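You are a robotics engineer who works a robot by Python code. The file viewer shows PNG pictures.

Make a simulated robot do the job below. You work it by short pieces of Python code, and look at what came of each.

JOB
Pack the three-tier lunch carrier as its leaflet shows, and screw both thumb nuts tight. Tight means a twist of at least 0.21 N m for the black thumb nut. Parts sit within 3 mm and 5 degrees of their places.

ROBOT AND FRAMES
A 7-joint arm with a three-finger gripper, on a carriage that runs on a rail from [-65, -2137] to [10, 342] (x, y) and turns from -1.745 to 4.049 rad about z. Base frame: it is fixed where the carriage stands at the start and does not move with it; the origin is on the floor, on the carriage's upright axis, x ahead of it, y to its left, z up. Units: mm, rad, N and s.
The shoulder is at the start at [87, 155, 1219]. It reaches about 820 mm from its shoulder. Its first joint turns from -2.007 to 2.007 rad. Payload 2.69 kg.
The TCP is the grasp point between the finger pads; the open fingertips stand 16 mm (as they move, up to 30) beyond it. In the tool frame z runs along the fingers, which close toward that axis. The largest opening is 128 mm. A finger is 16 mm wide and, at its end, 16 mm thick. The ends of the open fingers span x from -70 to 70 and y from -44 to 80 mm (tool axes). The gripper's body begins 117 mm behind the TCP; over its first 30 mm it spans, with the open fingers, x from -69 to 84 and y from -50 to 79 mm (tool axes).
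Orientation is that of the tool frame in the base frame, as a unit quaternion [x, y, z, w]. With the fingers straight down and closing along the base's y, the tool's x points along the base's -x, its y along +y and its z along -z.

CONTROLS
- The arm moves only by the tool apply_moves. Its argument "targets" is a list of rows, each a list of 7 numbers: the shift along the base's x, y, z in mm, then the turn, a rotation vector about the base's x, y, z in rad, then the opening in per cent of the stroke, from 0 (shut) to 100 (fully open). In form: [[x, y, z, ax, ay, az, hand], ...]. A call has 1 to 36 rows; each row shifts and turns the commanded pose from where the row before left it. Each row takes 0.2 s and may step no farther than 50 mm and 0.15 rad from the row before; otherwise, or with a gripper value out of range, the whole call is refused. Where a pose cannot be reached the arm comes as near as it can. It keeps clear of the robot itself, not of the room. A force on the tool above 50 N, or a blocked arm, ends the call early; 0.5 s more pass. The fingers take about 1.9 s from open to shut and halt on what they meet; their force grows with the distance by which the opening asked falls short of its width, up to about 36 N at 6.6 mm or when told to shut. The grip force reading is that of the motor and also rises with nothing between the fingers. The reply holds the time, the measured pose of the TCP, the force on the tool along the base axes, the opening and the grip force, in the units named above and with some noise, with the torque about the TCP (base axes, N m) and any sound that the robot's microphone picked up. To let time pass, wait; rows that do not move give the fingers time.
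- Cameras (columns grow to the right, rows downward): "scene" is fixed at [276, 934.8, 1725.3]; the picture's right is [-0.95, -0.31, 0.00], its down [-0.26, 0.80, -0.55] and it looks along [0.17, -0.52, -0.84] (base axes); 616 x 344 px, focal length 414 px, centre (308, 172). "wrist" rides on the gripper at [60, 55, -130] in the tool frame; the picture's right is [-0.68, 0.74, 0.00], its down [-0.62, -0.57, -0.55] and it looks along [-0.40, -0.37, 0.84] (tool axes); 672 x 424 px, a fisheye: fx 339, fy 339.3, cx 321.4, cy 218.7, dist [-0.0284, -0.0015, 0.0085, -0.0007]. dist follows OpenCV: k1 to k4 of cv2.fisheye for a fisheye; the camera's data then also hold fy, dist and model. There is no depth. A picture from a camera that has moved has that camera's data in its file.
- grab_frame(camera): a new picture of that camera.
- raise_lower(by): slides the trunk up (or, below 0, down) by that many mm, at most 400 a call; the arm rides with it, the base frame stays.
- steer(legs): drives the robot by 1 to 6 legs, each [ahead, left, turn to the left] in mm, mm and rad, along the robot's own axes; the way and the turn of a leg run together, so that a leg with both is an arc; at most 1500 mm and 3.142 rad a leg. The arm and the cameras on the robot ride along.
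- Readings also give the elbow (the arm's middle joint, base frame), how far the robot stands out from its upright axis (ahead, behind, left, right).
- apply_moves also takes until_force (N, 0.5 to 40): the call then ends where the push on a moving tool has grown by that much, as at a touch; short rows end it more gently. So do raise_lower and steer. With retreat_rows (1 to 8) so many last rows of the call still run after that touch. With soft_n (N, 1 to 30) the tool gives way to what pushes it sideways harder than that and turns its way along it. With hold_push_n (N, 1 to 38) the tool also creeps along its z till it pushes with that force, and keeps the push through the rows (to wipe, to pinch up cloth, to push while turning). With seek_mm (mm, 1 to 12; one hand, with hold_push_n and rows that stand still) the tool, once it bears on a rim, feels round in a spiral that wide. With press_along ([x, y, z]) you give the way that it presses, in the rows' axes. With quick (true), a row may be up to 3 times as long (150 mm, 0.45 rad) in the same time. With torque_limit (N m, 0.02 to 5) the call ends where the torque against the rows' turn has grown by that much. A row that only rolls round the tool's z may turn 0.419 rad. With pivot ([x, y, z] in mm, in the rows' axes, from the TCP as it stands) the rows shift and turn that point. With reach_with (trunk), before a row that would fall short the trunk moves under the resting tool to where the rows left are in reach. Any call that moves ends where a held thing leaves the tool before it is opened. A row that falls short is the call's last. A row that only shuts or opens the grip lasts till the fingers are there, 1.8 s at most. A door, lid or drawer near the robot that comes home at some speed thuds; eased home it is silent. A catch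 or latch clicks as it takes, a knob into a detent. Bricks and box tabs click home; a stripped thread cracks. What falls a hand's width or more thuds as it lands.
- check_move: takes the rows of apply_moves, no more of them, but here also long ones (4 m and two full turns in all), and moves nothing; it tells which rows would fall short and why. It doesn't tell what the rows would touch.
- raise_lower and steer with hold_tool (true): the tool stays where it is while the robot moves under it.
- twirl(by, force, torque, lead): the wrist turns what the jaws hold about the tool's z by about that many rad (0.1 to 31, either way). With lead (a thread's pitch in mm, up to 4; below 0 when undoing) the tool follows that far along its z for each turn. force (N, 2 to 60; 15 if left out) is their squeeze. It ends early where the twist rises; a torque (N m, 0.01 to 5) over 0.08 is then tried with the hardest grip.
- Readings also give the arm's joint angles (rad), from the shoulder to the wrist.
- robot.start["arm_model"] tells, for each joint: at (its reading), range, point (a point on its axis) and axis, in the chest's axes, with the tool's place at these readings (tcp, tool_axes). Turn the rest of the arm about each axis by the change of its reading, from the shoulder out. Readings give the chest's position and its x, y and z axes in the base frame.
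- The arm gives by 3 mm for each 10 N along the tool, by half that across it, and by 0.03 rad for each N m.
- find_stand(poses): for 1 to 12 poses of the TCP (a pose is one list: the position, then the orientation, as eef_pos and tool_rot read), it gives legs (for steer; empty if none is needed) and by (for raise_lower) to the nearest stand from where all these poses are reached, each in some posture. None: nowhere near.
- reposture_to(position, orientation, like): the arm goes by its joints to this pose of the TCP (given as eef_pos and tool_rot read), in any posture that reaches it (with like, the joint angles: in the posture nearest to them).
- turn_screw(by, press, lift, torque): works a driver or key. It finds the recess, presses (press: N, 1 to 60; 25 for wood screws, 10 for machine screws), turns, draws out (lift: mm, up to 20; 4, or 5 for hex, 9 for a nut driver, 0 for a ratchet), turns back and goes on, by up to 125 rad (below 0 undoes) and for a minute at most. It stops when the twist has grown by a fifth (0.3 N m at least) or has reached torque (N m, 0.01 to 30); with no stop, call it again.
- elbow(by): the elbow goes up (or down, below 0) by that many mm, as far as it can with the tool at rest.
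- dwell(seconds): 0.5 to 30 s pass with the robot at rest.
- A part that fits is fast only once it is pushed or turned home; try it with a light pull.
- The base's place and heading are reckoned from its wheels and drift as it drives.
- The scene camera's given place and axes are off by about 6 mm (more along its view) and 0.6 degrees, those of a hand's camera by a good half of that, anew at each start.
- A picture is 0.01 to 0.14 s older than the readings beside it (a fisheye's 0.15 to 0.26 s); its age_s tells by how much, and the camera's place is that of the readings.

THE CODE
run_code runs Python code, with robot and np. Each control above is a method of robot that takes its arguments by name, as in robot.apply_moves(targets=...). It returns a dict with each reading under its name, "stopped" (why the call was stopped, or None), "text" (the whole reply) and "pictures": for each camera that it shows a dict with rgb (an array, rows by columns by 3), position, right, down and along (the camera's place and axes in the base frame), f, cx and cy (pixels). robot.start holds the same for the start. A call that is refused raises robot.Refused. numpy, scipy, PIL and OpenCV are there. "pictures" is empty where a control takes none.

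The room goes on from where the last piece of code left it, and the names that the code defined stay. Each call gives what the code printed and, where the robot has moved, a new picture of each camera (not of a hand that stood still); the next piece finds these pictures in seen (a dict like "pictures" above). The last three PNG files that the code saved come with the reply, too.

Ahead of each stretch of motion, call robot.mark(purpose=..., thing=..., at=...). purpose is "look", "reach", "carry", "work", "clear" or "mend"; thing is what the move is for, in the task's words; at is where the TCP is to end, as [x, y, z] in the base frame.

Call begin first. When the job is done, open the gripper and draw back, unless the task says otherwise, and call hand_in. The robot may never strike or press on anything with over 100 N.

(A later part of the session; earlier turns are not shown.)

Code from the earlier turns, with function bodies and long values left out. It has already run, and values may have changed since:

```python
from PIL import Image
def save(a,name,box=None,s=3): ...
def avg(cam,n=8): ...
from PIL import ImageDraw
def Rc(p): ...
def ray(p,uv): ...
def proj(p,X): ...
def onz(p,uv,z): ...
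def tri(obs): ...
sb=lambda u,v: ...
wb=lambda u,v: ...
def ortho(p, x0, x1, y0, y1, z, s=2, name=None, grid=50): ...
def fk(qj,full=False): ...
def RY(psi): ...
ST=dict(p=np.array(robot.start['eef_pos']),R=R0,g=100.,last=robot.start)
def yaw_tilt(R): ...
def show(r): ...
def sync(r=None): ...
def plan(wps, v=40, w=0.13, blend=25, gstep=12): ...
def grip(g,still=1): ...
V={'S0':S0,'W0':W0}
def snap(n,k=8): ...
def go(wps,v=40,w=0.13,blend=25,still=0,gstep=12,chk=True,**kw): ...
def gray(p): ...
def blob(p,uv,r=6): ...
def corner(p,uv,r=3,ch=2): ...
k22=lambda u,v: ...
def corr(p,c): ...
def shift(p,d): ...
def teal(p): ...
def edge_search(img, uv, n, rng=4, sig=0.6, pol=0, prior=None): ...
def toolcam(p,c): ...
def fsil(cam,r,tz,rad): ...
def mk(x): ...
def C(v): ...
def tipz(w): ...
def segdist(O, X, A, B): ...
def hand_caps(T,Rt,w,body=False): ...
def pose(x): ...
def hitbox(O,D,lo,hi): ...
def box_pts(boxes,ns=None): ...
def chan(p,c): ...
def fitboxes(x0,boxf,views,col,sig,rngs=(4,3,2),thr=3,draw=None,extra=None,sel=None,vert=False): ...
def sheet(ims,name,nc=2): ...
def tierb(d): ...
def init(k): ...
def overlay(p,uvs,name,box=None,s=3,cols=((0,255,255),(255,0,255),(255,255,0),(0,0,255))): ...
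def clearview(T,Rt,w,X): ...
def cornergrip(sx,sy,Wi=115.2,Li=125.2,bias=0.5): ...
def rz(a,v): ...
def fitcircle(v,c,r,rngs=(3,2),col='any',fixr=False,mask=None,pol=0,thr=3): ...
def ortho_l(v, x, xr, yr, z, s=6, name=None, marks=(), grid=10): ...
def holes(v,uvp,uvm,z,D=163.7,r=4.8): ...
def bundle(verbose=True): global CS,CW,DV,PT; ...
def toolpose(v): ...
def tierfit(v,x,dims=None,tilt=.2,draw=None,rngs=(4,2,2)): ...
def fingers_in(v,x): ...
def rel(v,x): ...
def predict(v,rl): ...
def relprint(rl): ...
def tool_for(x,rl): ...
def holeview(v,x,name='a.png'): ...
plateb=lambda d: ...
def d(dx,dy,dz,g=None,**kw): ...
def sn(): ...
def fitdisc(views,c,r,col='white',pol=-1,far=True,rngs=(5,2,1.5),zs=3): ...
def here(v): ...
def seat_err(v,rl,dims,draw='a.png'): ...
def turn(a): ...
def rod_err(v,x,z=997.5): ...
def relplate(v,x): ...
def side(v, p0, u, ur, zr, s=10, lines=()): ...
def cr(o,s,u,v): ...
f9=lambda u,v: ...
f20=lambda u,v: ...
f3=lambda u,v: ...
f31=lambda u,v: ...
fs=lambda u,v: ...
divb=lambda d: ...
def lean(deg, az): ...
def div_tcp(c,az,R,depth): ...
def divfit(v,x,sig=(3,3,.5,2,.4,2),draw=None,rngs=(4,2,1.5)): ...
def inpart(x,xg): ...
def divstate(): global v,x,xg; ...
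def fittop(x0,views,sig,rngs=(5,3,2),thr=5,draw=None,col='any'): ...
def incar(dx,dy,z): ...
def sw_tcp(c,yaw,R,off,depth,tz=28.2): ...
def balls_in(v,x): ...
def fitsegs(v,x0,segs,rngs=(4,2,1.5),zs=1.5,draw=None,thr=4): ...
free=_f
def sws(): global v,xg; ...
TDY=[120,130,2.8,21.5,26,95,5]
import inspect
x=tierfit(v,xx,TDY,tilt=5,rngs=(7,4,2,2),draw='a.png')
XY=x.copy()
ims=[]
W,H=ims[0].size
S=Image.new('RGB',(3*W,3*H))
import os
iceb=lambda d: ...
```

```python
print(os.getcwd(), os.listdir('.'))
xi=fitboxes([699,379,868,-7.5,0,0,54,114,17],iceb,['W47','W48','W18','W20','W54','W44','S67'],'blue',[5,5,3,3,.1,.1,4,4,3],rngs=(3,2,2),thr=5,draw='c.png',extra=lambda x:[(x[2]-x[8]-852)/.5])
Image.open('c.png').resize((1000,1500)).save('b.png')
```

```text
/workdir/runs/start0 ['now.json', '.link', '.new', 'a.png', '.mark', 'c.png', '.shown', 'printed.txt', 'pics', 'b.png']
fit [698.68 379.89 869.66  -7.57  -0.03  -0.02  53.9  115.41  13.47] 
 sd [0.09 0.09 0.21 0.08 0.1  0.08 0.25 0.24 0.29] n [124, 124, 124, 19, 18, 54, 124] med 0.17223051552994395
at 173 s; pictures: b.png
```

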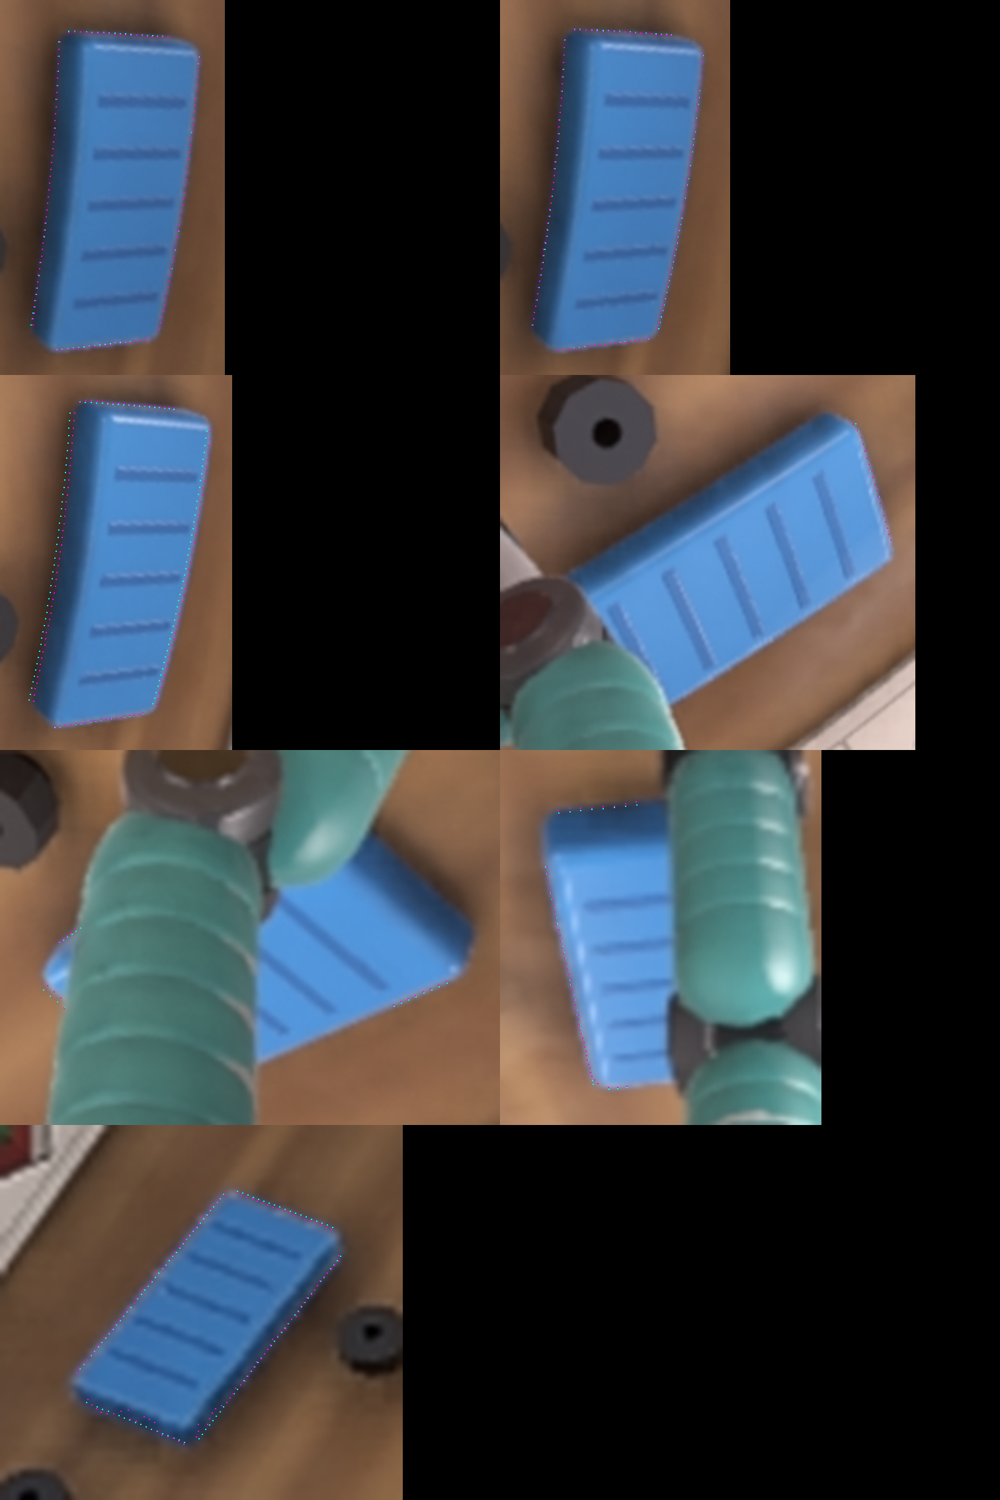

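```python
ICE=[53.9,115.4,13.5]
Ri=RY(-37.6); pi_=np.r_[xi[:2],0]+rz(xi[3],[13.5,0,0])
robot.mark(purpose='reach',thing='ice pack',at=[float(pi_[0]),float(pi_[1]),883])
p0=ST['p'].copy()
go([(p0+[-0.7,0,2],None,77),(p0+[-0.7,0,42],None,77),([610,388,1030],None,74),([pi_[0],pi_[1],950],Ri,72),([pi_[0],pi_[1],912],Ri,72)],v=30,blend=14,still=2)
v=sn()
xi2=fitboxes([*xi[:6],*ICE],iceb,[v],'blue',[5,5,1,3,.1,.1,.3,.3,.3],rngs=(5,2,2),thr=5,draw='a.png'); F=fingers_in(v,xi2)
```

```text
t 176.1 pos [711.9, 379.1, 911.6] cmd [712.06 378.11 912.  ] yaw,ry,rx [-37.45  -0.15   0.07] F [-0.4, 0.0, -0.3] M [-0.02, 0.02, -0.02] w 92.4 ff 0.0 stop None
    mean force: [0.19, -0.32, -0.58]
    joint angles: [-0.347, 0.374, 1.246, 0.937, -0.304, 1.121, 0.321]
    joints allow a turn about the tool's z of: [2.793, -3.491]
fit [700.13 378.53 869.13  -7.54  -0.02   0.03  54.5  115.23  13.49] 
 sd [0.03 0.25 0.58 0.05 0.1  0.11 0.19 0.37 0.3 ] n [124] med 0.07797806849112246
finger tips in part frame
 [[ 39.06  45.72  16.15]
 [-42.11  -1.45  15.97]
 [ 39.32 -48.16  15.95]]
at 176 s; pictures: scene, wrist, a.png
```

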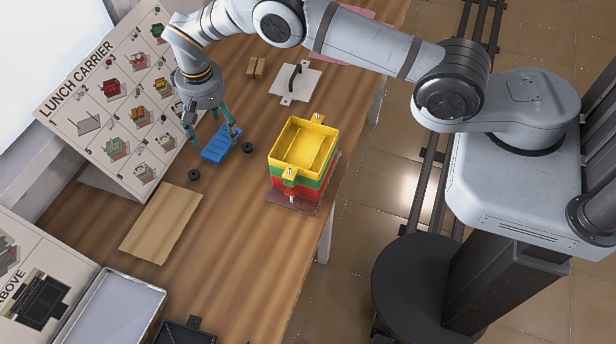

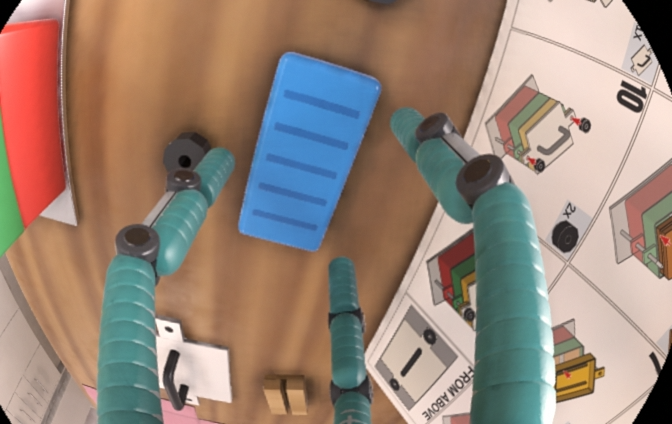

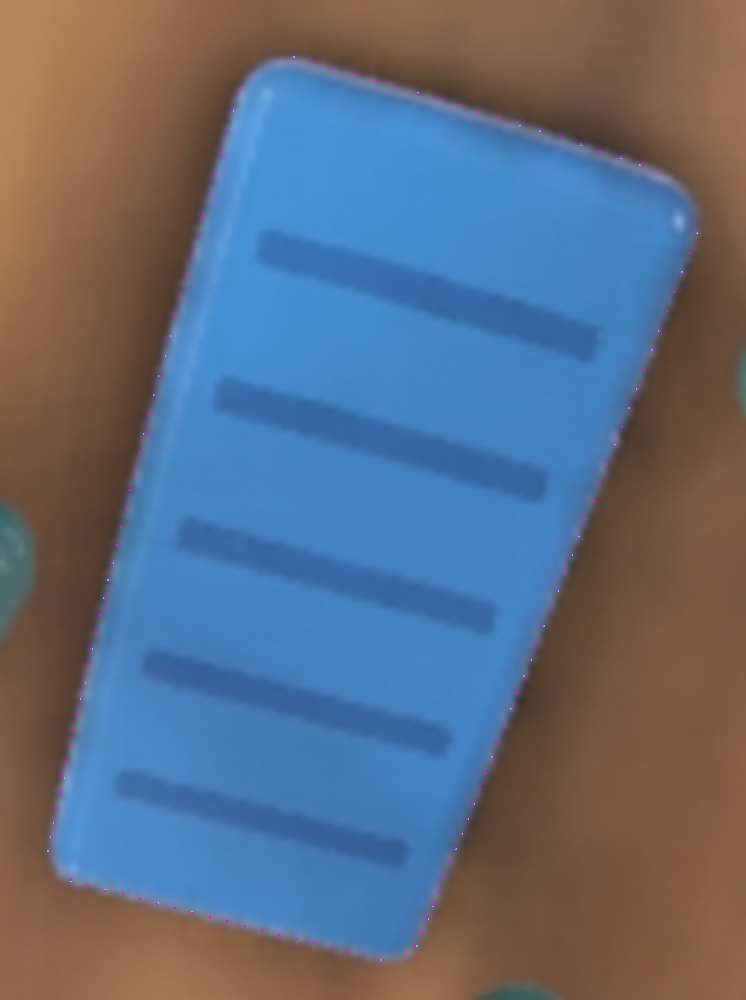

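```python
r=d(0,1,-28,v=12,still=1)
assert not r['stopped']
r=grip(57,1)
v=sn()
xi3=fitboxes([*xi2],iceb,[v],'blue',[5,5,3,3,2,2,.1,.1,.1],rngs=(5,2,2),thr=5,draw='a.png'); F=fingers_in(v,xi3); rl=rel(v,xi3); relprint(rl)
```

```text
t 177.3 pos [711.6, 379.7, 883.8] cmd [712.06 379.11 884.  ] yaw,ry,rx [-37.45  -0.15   0.07] F [0.3, -1.0, -0.5] M [-0.02, -0.03, -0.02] w 92.4 ff 0.3 stop None
    joint angles: [-0.346, 0.365, 1.312, 0.911, -0.288, 1.072, 0.342]
    joints allow a turn about the tool's z of: [2.793, -3.491]
t 178.5 pos [711.7, 379.7, 884.1] cmd [712.06 379.11 884.  ] yaw,ry,rx [-37.45  -0.15   0.07] F [-0.1, 0.3, 0.6] M [0.01, 0.0, -0.01] w 78.4 ff 34.1 stop None
    mean force: [0.21, 0.11, 0.04]
    joint angles: [-0.344, 0.365, 1.312, 0.911, -0.29, 1.072, 0.342]
    joints allow a turn about the tool's z of: [2.793, -3.491]
fit [700.41 378.49 870.01  -7.65   0.19   0.04  54.42 115.26  13.49] 
 sd [0.05 0.09 0.3  0.05 0.36 0.27 0.13 0.11 0.1 ] n [116] med 0.10611663018772105
finger tips in part frame
 [[ 35.5   41.31 -13.55]
 [-35.18   0.22 -13.89]
 [ 35.74 -40.45 -13.52]]
in hand [10.19 -6.26 13.89] [29.83  0.29  0.02]
at 179 s; pictures: scene, wrist, a.png
```

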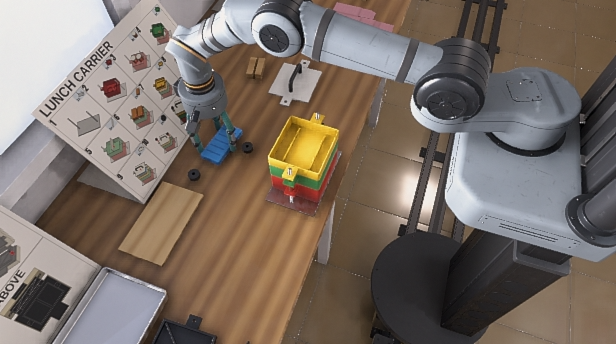

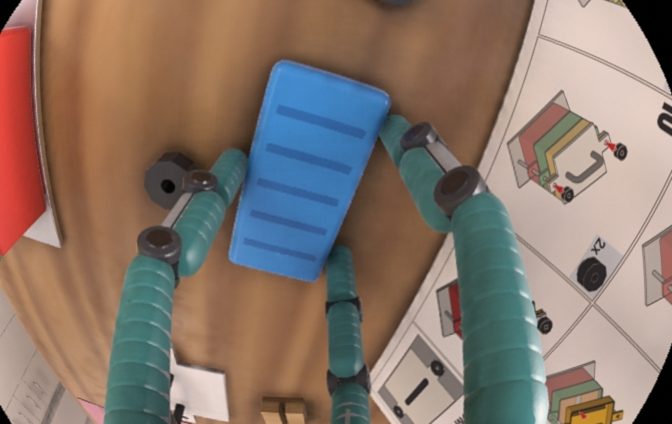

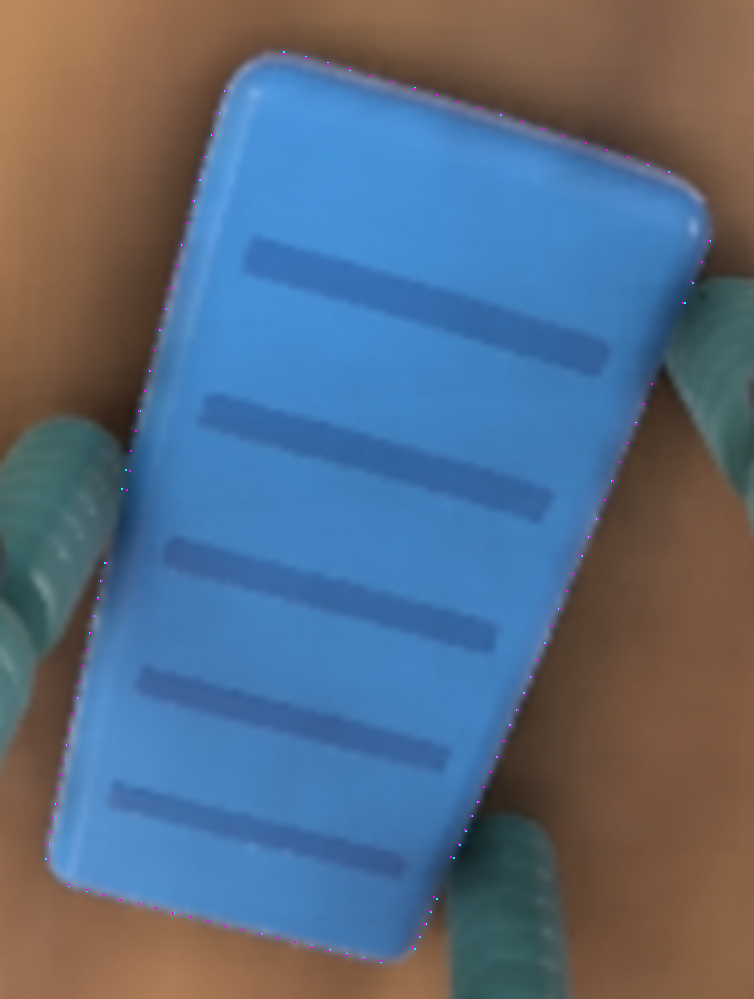

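```python
p1,R1=tool_for([467.4,400.8,1008,-3.4,0,0],rl); R1=RY(-3.4-29.85)
robot.mark(purpose='carry',thing='ice pack',at=[float(p1[0]),float(p1[1]),996])
p0=ST['p'].copy()
go([(p0+[0,0,40],None,None),([620,390,1042],R1,None),([p1[0]+4,p1[1],1042],R1,None),(p1,R1,None)],v=28,blend=25,still=2)
v=sn()
xp=fitboxes([*predict(v,rl)[:6],*xi3[6:]],iceb,[v],'blue',[5,5,3,3,2,2,.1,.1,.1],rngs=(5,2,2),thr=5,draw='a.png'); rl=rel(v,xp); relprint(rl)
x=tierfit(v,XY[:6],TDY,tilt=.3,rngs=(5,3,2),draw='b.png'); print(inpart(xp,x))
```

```text
t 182.0 pos [479.2, 400.8, 1024.0] cmd [ 479.28  400.47 1021.95] yaw,ry,rx [-33.25  -0.37  -0.35] F [0.2, 0.0, -1.9] M [-0.01, 0.02, -0.03] w 78.4 ff 33.8 stop None
    mean force: [0.23, -0.23, -0.71]
    joint angles: [-0.799, 0.96, 0.429, 2.169, -0.168, 0.623, 0.262]
    joints allow a turn about the tool's z of: [2.793, -3.491]
fit [ 467.93  400.06 1009.26   -3.46    0.34    0.01   54.5   115.24   13.49] 
 sd [0.05 0.09 0.28 0.05 0.37 0.25 0.12 0.11 0.1 ] n [114] med 0.10818910282156641
in hand [10.18 -5.99 13.58] [29.82  0.53  0.08]
fit [467.12 400.15 982.77  -3.34  -0.02   0.32 120.   130.     2.79  21.5   26.17  95.     5.  ] 
 sd [0.05 0.07 0.12 0.03 0.16 0.12 0.05 0.05 0.05 0.05 0.09 0.05 0.05] n [148] med 0.12181689388293215
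in tier [ 0.82  0.11 26.48 -0.13  0.36 -0.32]
[ 0.82  0.11 26.48 -0.13  0.36 -0.32]
at 182 s; pictures: scene, wrist, a.png, b.png
```

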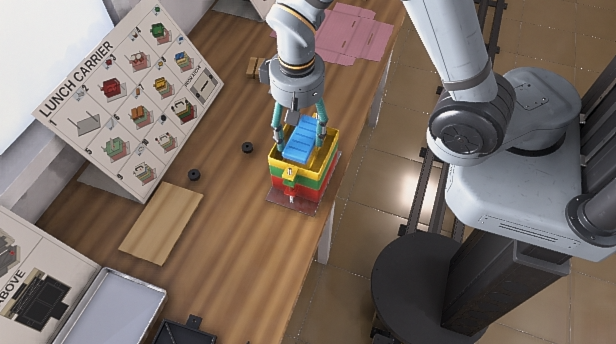

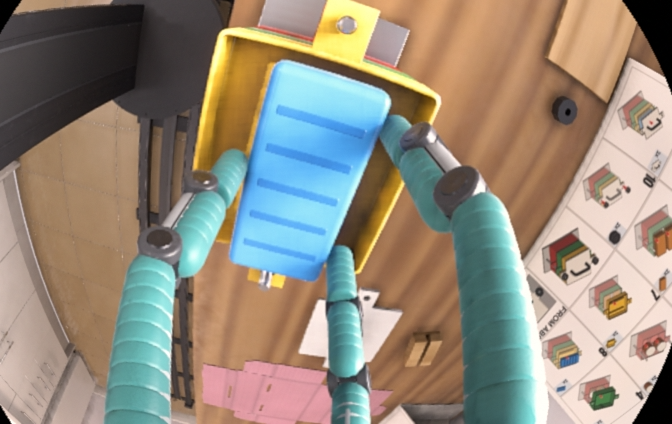

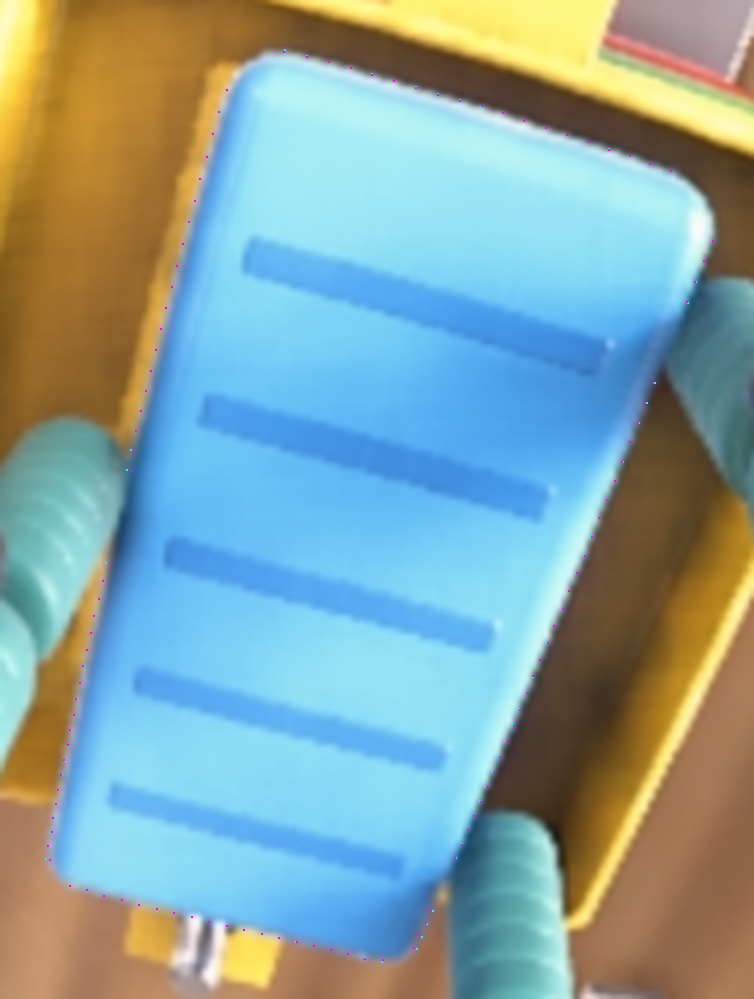

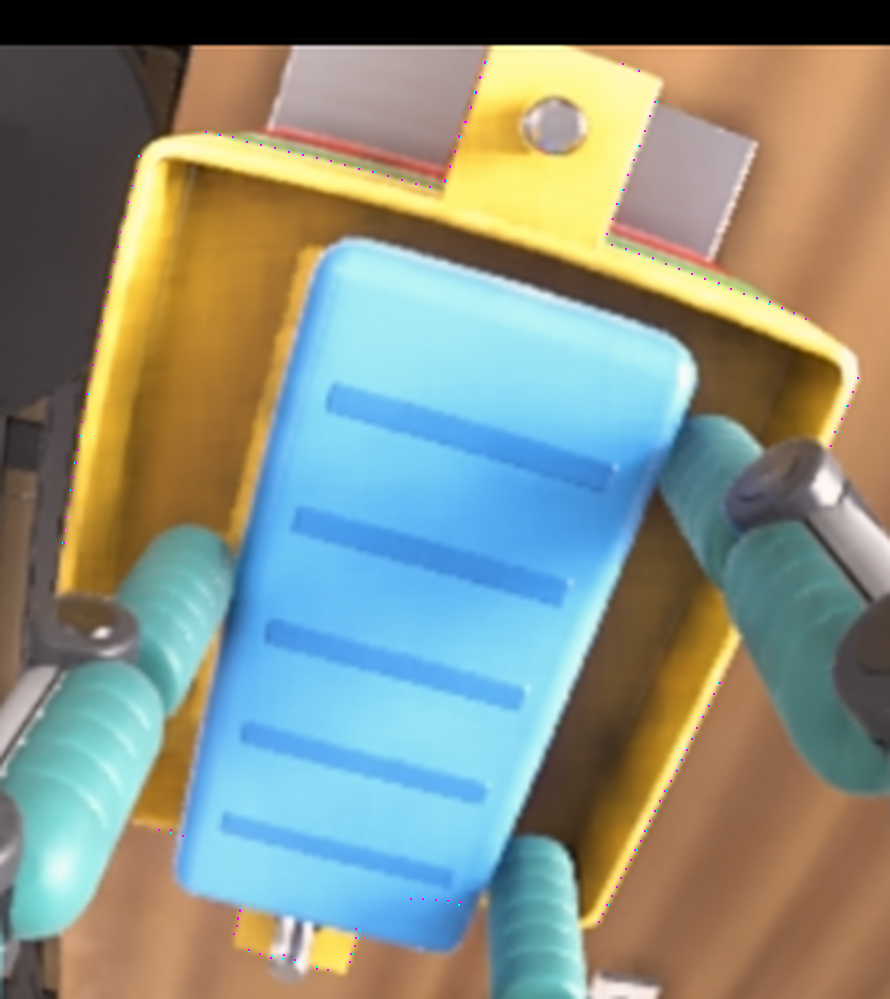

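```python
p0=ST['p'].copy()
r=go([(p0+[-0.7,0,-6],None,None),(p0+[-0.7,0,-26],None,None)],v=4,blend=2,until_force=3,still=2)
v=sn()
xp=fitboxes([*predict(v,rl)[:6],*xi3[6:]],iceb,[v],'blue',[5,5,3,3,2,2,.1,.1,.1],rngs=(5,2,2),thr=5); relprint(rel(v,xp))
x=tierfit(v,XY[:6],TDY,tilt=.3,rngs=(5,3,2)); inpart(xp,x); F=fingers_in(v,x)
```

```text
t 184.4 pos [478.8, 400.2, 997.8] cmd [478.58 400.47 995.95] yaw,ry,rx [-33.25  -0.19  -0.18] F [0.5, -0.8, -1.5] M [-0.02, -0.03, -0.05] w 78.4 ff 33.7 stop None
    mean force: [0.69, 0.09, -1.3]
    joint angles: [-0.812, 0.976, 0.508, 2.185, -0.14, 0.515, 0.288]
    joints allow a turn about the tool's z of: [2.793, -3.665]
fit [466.48 400.08 982.76  -3.43   0.24   0.07  54.42 115.26  13.49] 
 sd [0.04 0.09 0.22 0.05 0.34 0.21 0.08 0.1  0.1 ] n [115] med 0.10869213935936212
in hand [10.11 -6.21 13.71] [29.88  0.37  0.25]
fit [467.04 400.9  981.88  -3.35  -0.01   0.1  120.   129.99   2.78  21.5   26.25  95.01   5.  ] 
 sd [0.04 0.06 0.1  0.02 0.11 0.09 0.05 0.05 0.05 0.05 0.07 0.05 0.05] n [166] med 0.11771732462926328
in tier [-0.51 -0.86  0.88 -0.08  0.24 -0.03]
finger tips in part frame
 [[ 34.95  40.3  -13.13]
 [-35.82  -0.62 -13.08]
 [ 35.01 -41.45 -12.73]]
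at 184 s; pictures: scene, wrist
```

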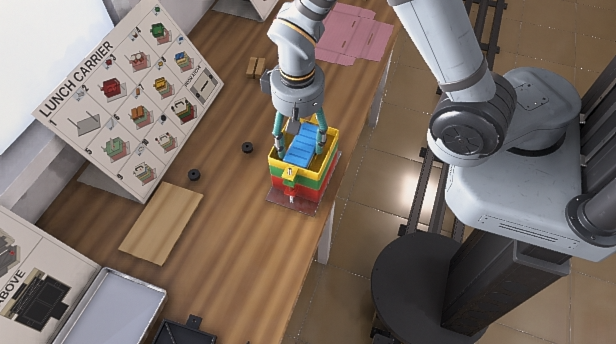

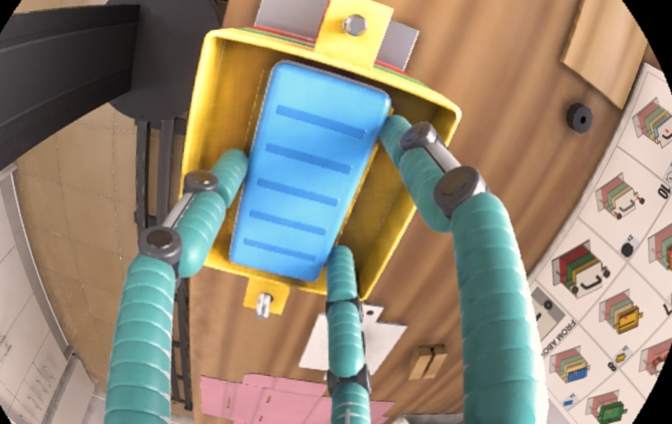

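```python
robot.mark(purpose='clear',thing='ice pack',at=[479,400,1030])
grip(68,2)
v=sn()
xp=fitboxes([*(xp[:6]-[0,0,3,0,0,0]),*xi3[6:]],iceb,[v],'blue',[5,5,3,3,2,2,.1,.1,.1],rngs=(5,2,2),thr=5)
x=tierfit(v,XY[:6],TDY,tilt=.3,rngs=(5,3,2)); inpart(xp,x)
for k in V:
    if k[0]=='W':
        c=C(k); uv=np.ravel(proj(c,np.array([[595,103,880.]])))
        if 0<uv[0]<672 and 0<uv[1]<424: print(k,uv.round(),np.round(c['position']),int(free(k,np.array([[595,103,890.]]))[0]),end=' | ')
```

```text
t 185.4 pos [478.9, 400.2, 997.8] cmd [478.58 400.47 995.95] yaw,ry,rx [-33.25  -0.19  -0.18] F [-0.2, -0.4, -0.1] M [0.01, 0.0, 0.0] w 87.4 ff 0.0 stop None
    mean force: [-0.08, 0.0, -0.68]
    joint angles: [-0.812, 0.976, 0.508, 2.183, -0.14, 0.515, 0.29]
    joints allow a turn about the tool's z of: [2.793, -3.665]
fit [466.77 399.59 979.55  -3.57   0.43   0.16  54.43 112.97  13.49] 
 sd [0.04 0.25 0.33 0.06 0.37 0.29 0.1  0.38 0.1 ] n [122] med 0.08899183636468887
fit [466.75 400.89 982.18  -3.37   0.     0.11 120.   129.99   2.79  21.5   26.24  95.01   5.  ] 
 sd [0.03 0.06 0.1  0.02 0.1  0.09 0.05 0.05 0.05 0.05 0.07 0.05 0.05] n [167] med 0.10220839187359304
in tier [ 0.1  -1.29 -2.63 -0.19  0.43  0.06]
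W0 [345. 366.] [  52.  526. 1306.] 0 | W1 [167. 294.] [ 297.  459. 1242.] 1 | W2 [168. 295.] [ 297.  460. 1242.] 1 | W3 [264. 308.] [ 298.  267. 1178.] 1 | W4 [311. 342.] [ 302.  202. 1107.] 0 | W5 [316. 386.] [ 312.  182. 1039.] 0 | W6 [315. 384.] [ 314.  182. 1040.] 0 | W7 [206. 288.] [ 321.  344. 1203.] 1 | W8 [522. 212.] [ 484.  272. 1080.] 1 | W9 [540. 242.] [ 487.  271. 1043.] 1 | W10 [541. 242.] [ 486.  271. 1043.] 0 | W11 [527. 223.] [ 485.  272. 1067.] 0 | W12 [368. 350.] [ 471.  486. 1147.] 0 | W13 [372. 358.] [ 472.  486. 1141.] 1 | W14 [373. 358.] [ 471.  485. 1141.] 1 | W15 [374. 367.] [ 472.  484. 1125.] 0 | W16 [375. 416.] [ 473.  484. 1049.] 0 | W17 [396. 408.] [ 614.  559. 1080.] 1 | W18 [482. 367.] [ 493.  512. 1087.] 0 | W19 [491. 386.] [ 491.  508. 1056.] 0 | W20 [200. 301.] [ 522.  337. 1078.] 0 | W21 [246. 376.] [ 407.  429. 1090.] 1 | W22 [246. 386.] [ 407.  427. 1073.] 1 | W23 [246. 386.] [ 407.  427. 1073.] 1 | W27 [347. 358.] [ 465.  477. 1142.] 0 | W28 [350. 362.] [ 462.  477. 1135.] 0 | W29 [348. 363.] [ 463.  479. 1133.] 0 | W30 [347. 371.] [ 465.  479. 1120.] 0 | W31 [350. 393.] [ 463.  479. 1086.] 0 | W32 [127.  55.] [ 679.  200. 1042.] 1 | W33 [101.  69.] [ 679.  196. 1014.] 1 | W34 [132.  45.] [ 680.  195. 1046.] 1 | W35 [657.  96.] [ 576.  416. 1114.] 1 | W36 [657. 102.] [ 579.  415. 1114.] 1 | W37 [659. 104.] [ 580.  415. 1112.] 1 | W38 [659. 104.] [ 580.  415. 1112.] 1 | W39 [660. 102.] [ 578.  416. 1113.] 1 | W40 [658. 103.] [ 580.  415. 1112.] 1 | W41 [660. 105.] [ 581.  416. 1109.] 1 | W47 [478. 349.] [ 486.  516. 1138.] 0 | W48 [482. 358.] [ 486.  516. 1121.] 0 | W49 [482. 358.] [ 486.  516. 1121.] 0 | W54 [ 16. 336.] [ 641.  615. 1039.] 1 | W55 [ 15. 336.] [ 642.  613. 1038.] 1 | W56 [256. 339.] [ 408.  417. 1141.] 1 | W57 [253. 352.]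 [ 411.  415. 1118.] 1 | W58 [252. 352.] [ 411.  415. 1118.] 1 | W59 [271. 349.] [ 408.  378. 1107.] 1 | W60 [273. 351.] [ 405.  379. 1107.] 1 | W65 [350. 351.] [ 462.  479. 1144.] 0 | W66 [349. 366.] [ 464.  481. 1120.] 0 | W67 [352. 367.] [ 463.  481. 1120.] 0 | W68 [175. 387.] [ 697.  456. 1044.] 0 | W69 [170. 407.] [ 698.  458. 1017.] 0 | W70 [349. 348.] [ 459.  479. 1156.] 0 | W71 [351. 364.] [ 458.  479. 1129.] 0 | W72 [351. 364.] [ 458.  480. 1129.] 0 |
at 185 s; pictures: scene, wrist
```

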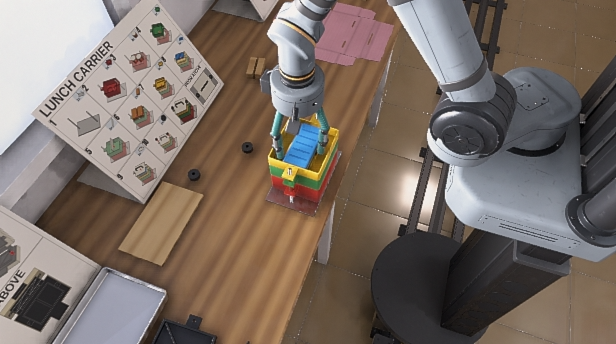

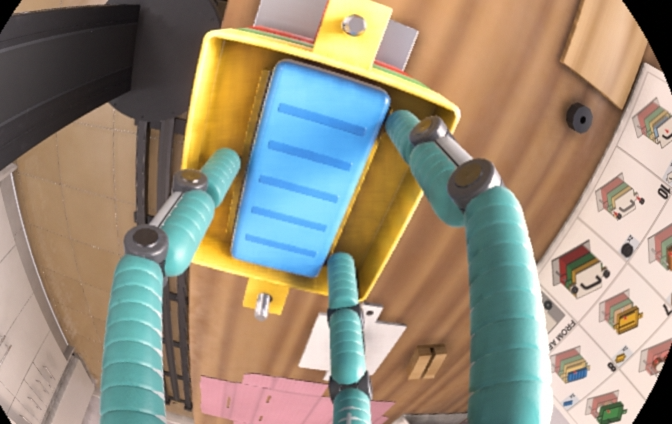

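```python
ims=[side(k,[595.2,103.2],90,(-75,75),(845,910),5) for k in ['W8','W9','W32','W33','W34','W3','W7','W68']]
sheet(ims,'a.png',2)
I=Image.fromarray(np.asarray(V['W68']['rgb'],np.uint8)).crop((350,0,672,424)).resize((322*3,424*3),Image.BICUBIC).rotate(110,expand=True); I.save('b.png')
sheet([ortho_l(k,[595.2,103.2,856,-.2,0,0],(-70,70),(-105,105),0,3.5,grid=20) for k in ['W8','W32','W33','W7']],'c.png',2)
```

```text
at 185 s; pictures: a.png, b.png, c.png
```

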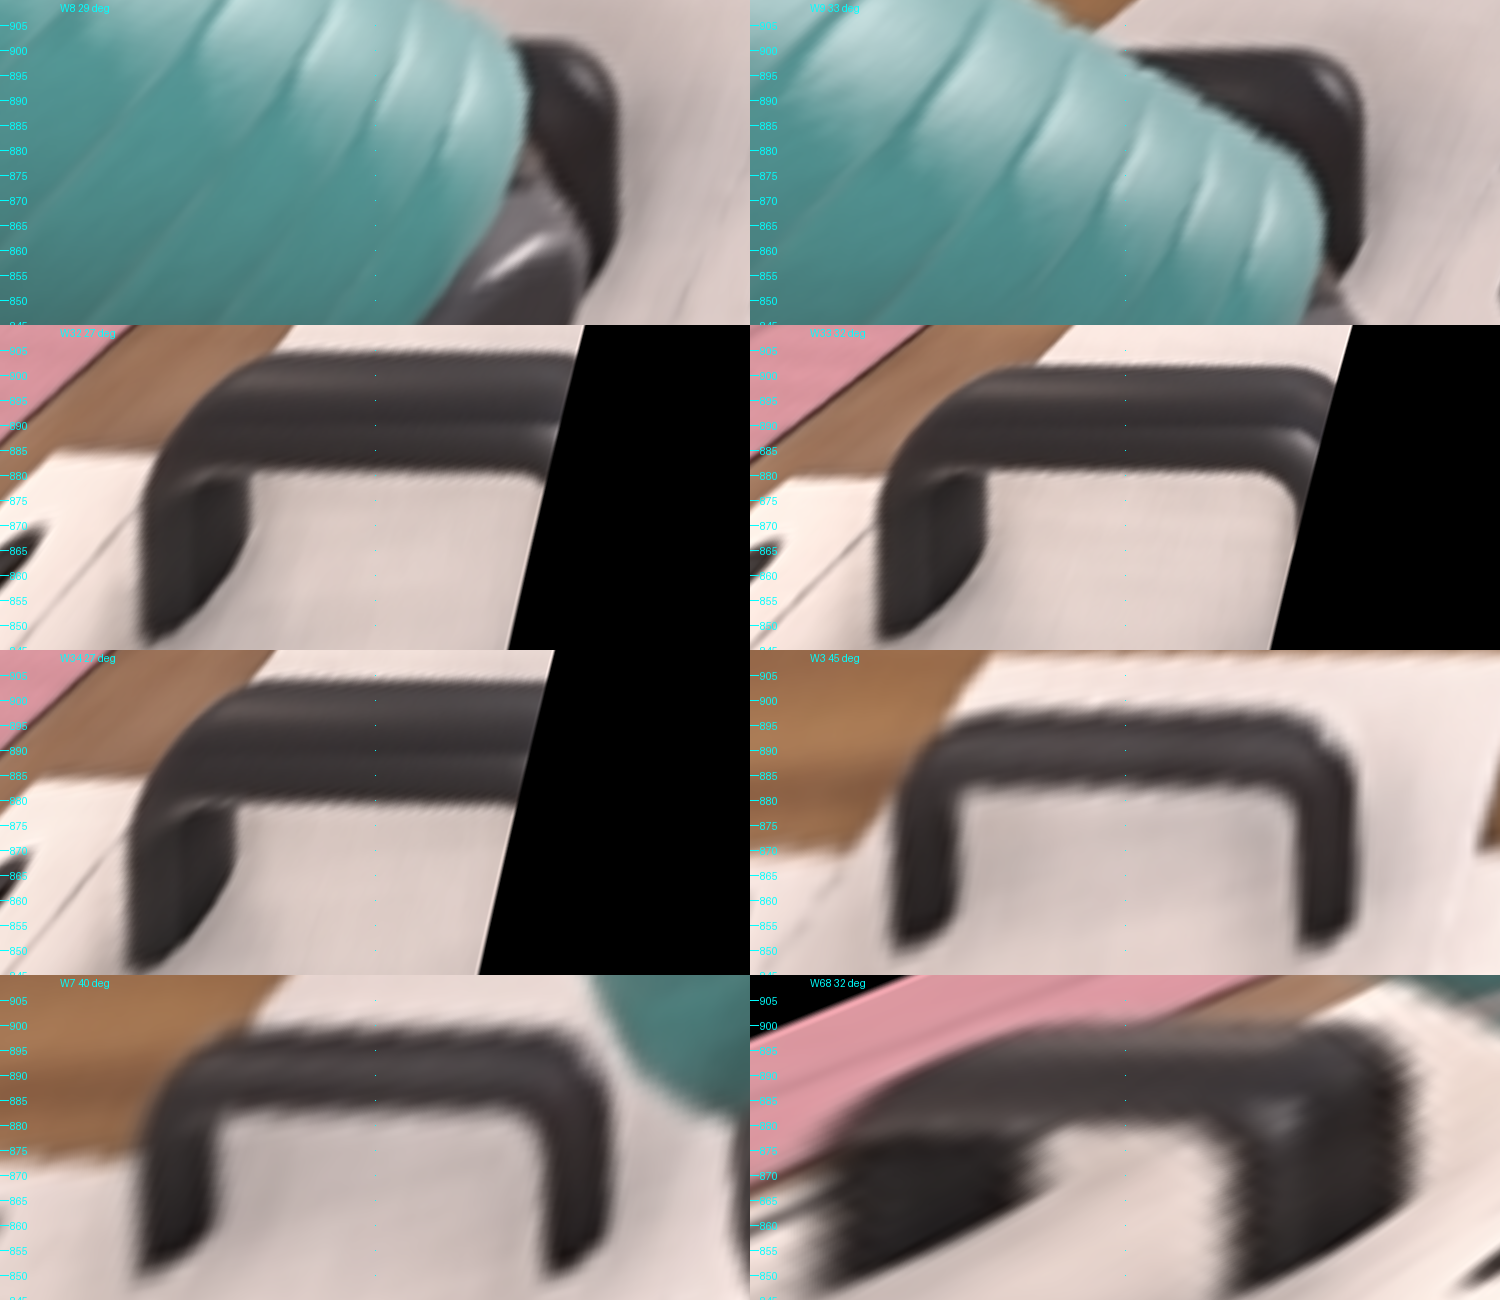

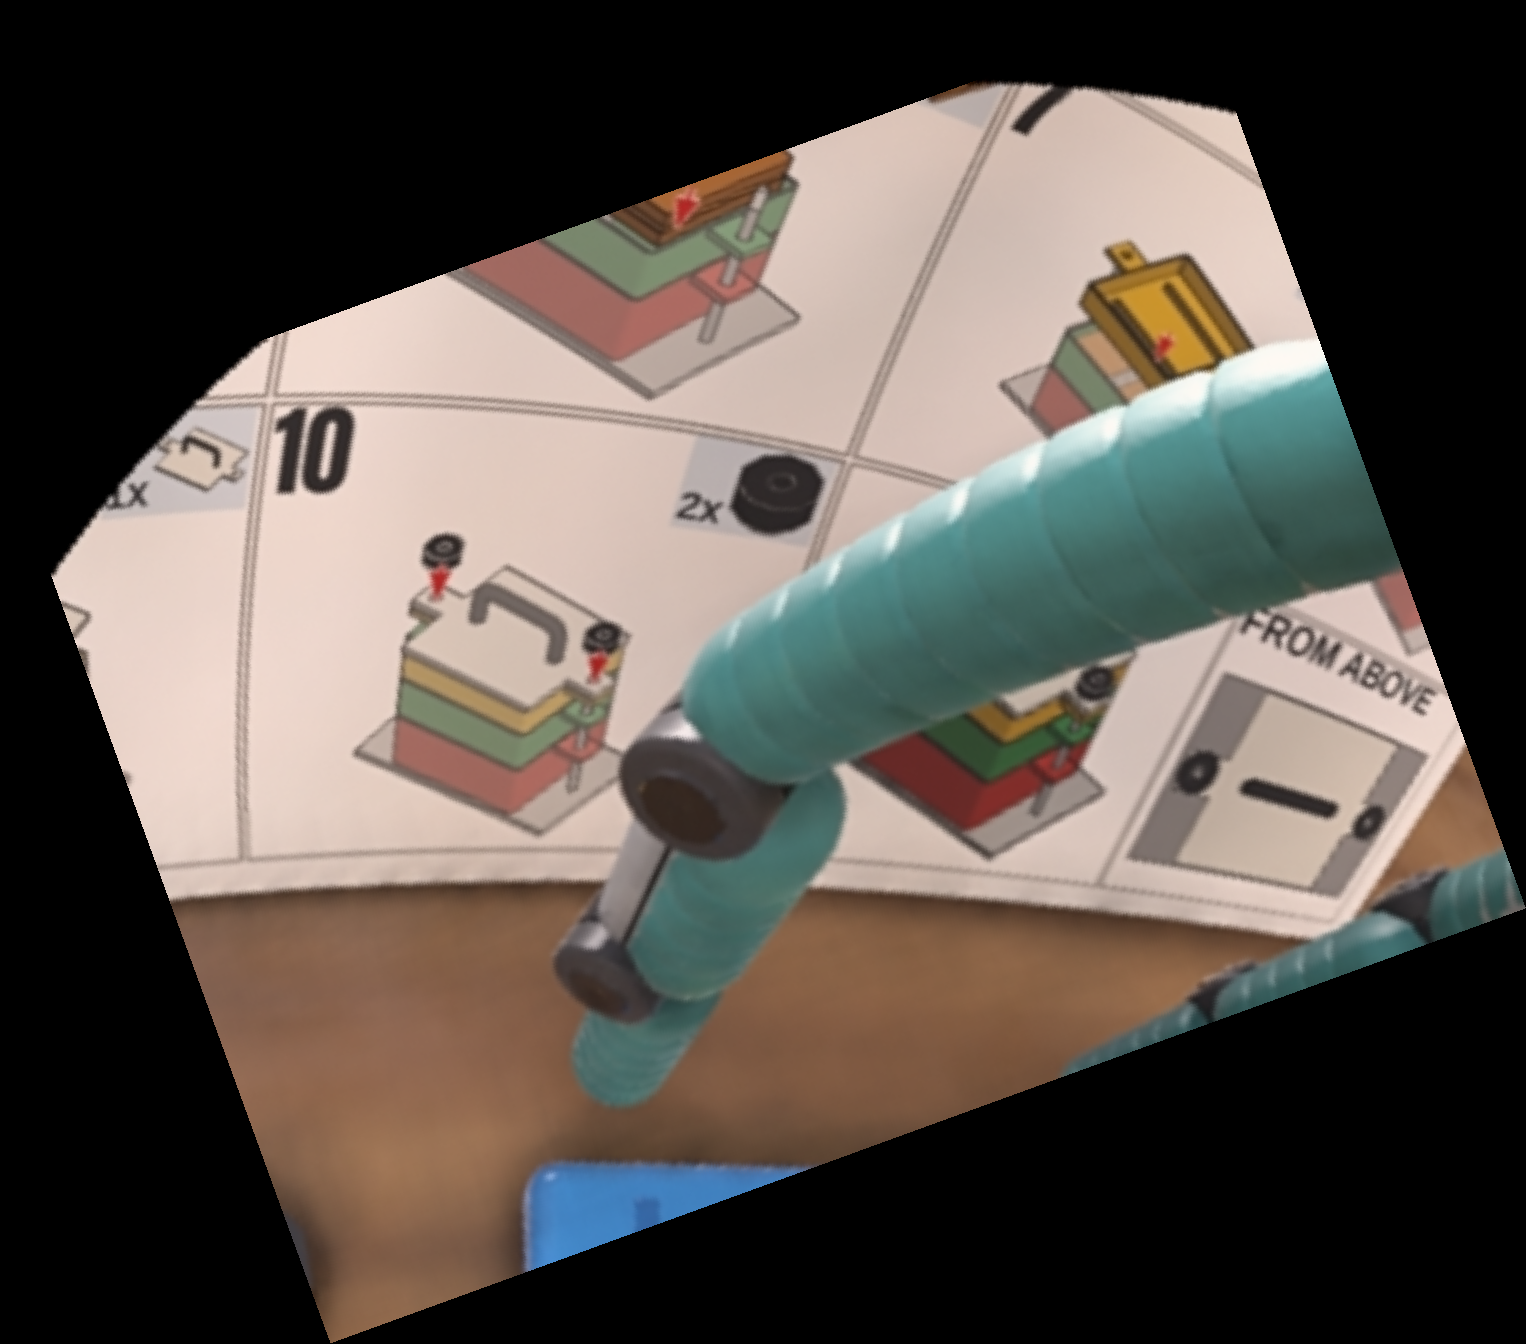

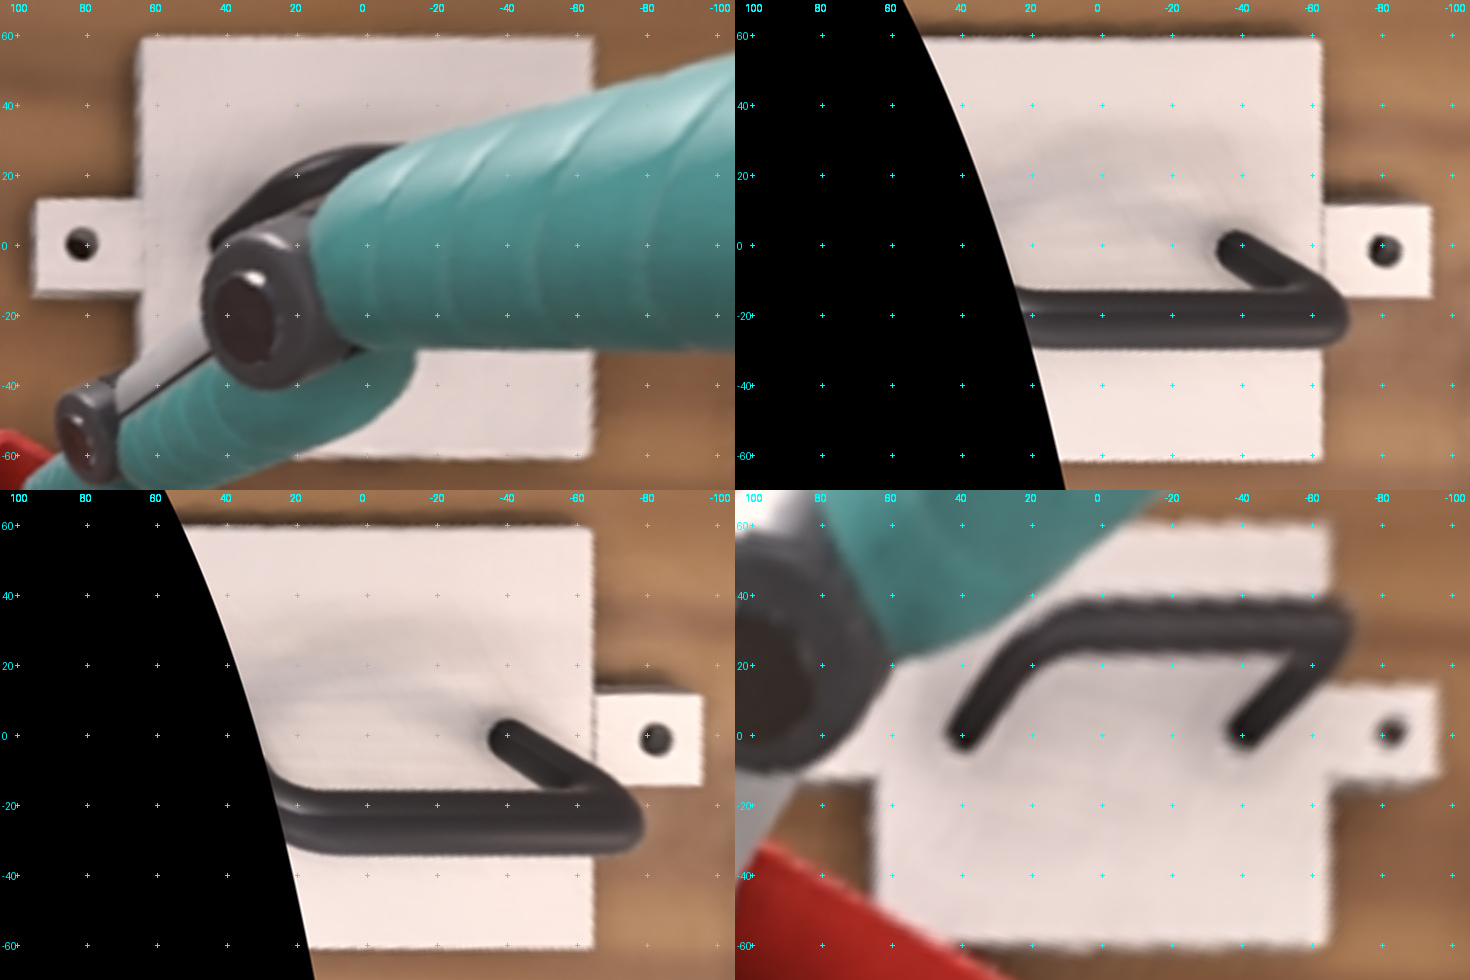

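```python
XI=xp.copy()
Rl=RY(-30.2)
robot.mark(purpose='reach',thing='lid',at=[599.7,103.2,904])
p0=ST['p'].copy()
go([(p0+[0,0,30],None,68),(p0+[8,-12,52],None,64),([575,200,1030],Rl,34),([600.5,103.2,970],Rl,28),([600.5,103.2,935],Rl,28)],v=34,blend=20,still=2)
v=sn()
LD=[120,130,0,5,26,95,5]
xl=fitboxes([595.2,103.2,856,-.2,0,0]+LD,tierb,[v],'any',[5,5,3,3,.2,.2,.05,.05,.05,1,.5,.5,1],rngs=(5,3,2),thr=5,draw='a.png'); F=fingers_in(v,xl); print(F.mean(0))
ortho_l(v,xl,(-70,70),(-105,105),0,6,'b.png',marks=[(0,82,4.6),(0,-82,4.6)],grid=20)
```

```text
t 189.0 pos [600.2, 105.2, 935.4] cmd [600.5 103.2 935. ] yaw,ry,rx [-30.38  -0.44  -0.12] F [0.3, 0.5, 0.7] M [0.0, 0.03, -0.02] w 34.7 ff 0.0 stop None
    mean force: [0.14, 0.54, -0.23]
    joint angles: [-0.115, 0.703, 1.023, 1.354, -0.23, 0.885, -0.298]
    joints allow a turn about the tool's z of: [3.491, -2.793]
fit [595.22 105.   854.66  -0.26   0.32  -0.05 119.99 130.    -0.01   5.29  26.34  95.41   4.87] 
 sd [0.06 0.08 0.18 0.03 0.26 0.12 0.05 0.05 0.05 1.05 0.13 0.13 1.01] n [151] med 0.09486697796815075
finger tips in part frame
 [[ 17.6   21.52  47.71]
 [-20.43  -0.41  47.28]
 [ 17.58 -22.38  47.73]]
[ 4.92 -0.42 47.57]
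at 189 s; pictures: scene, wrist, a.png, b.png
```

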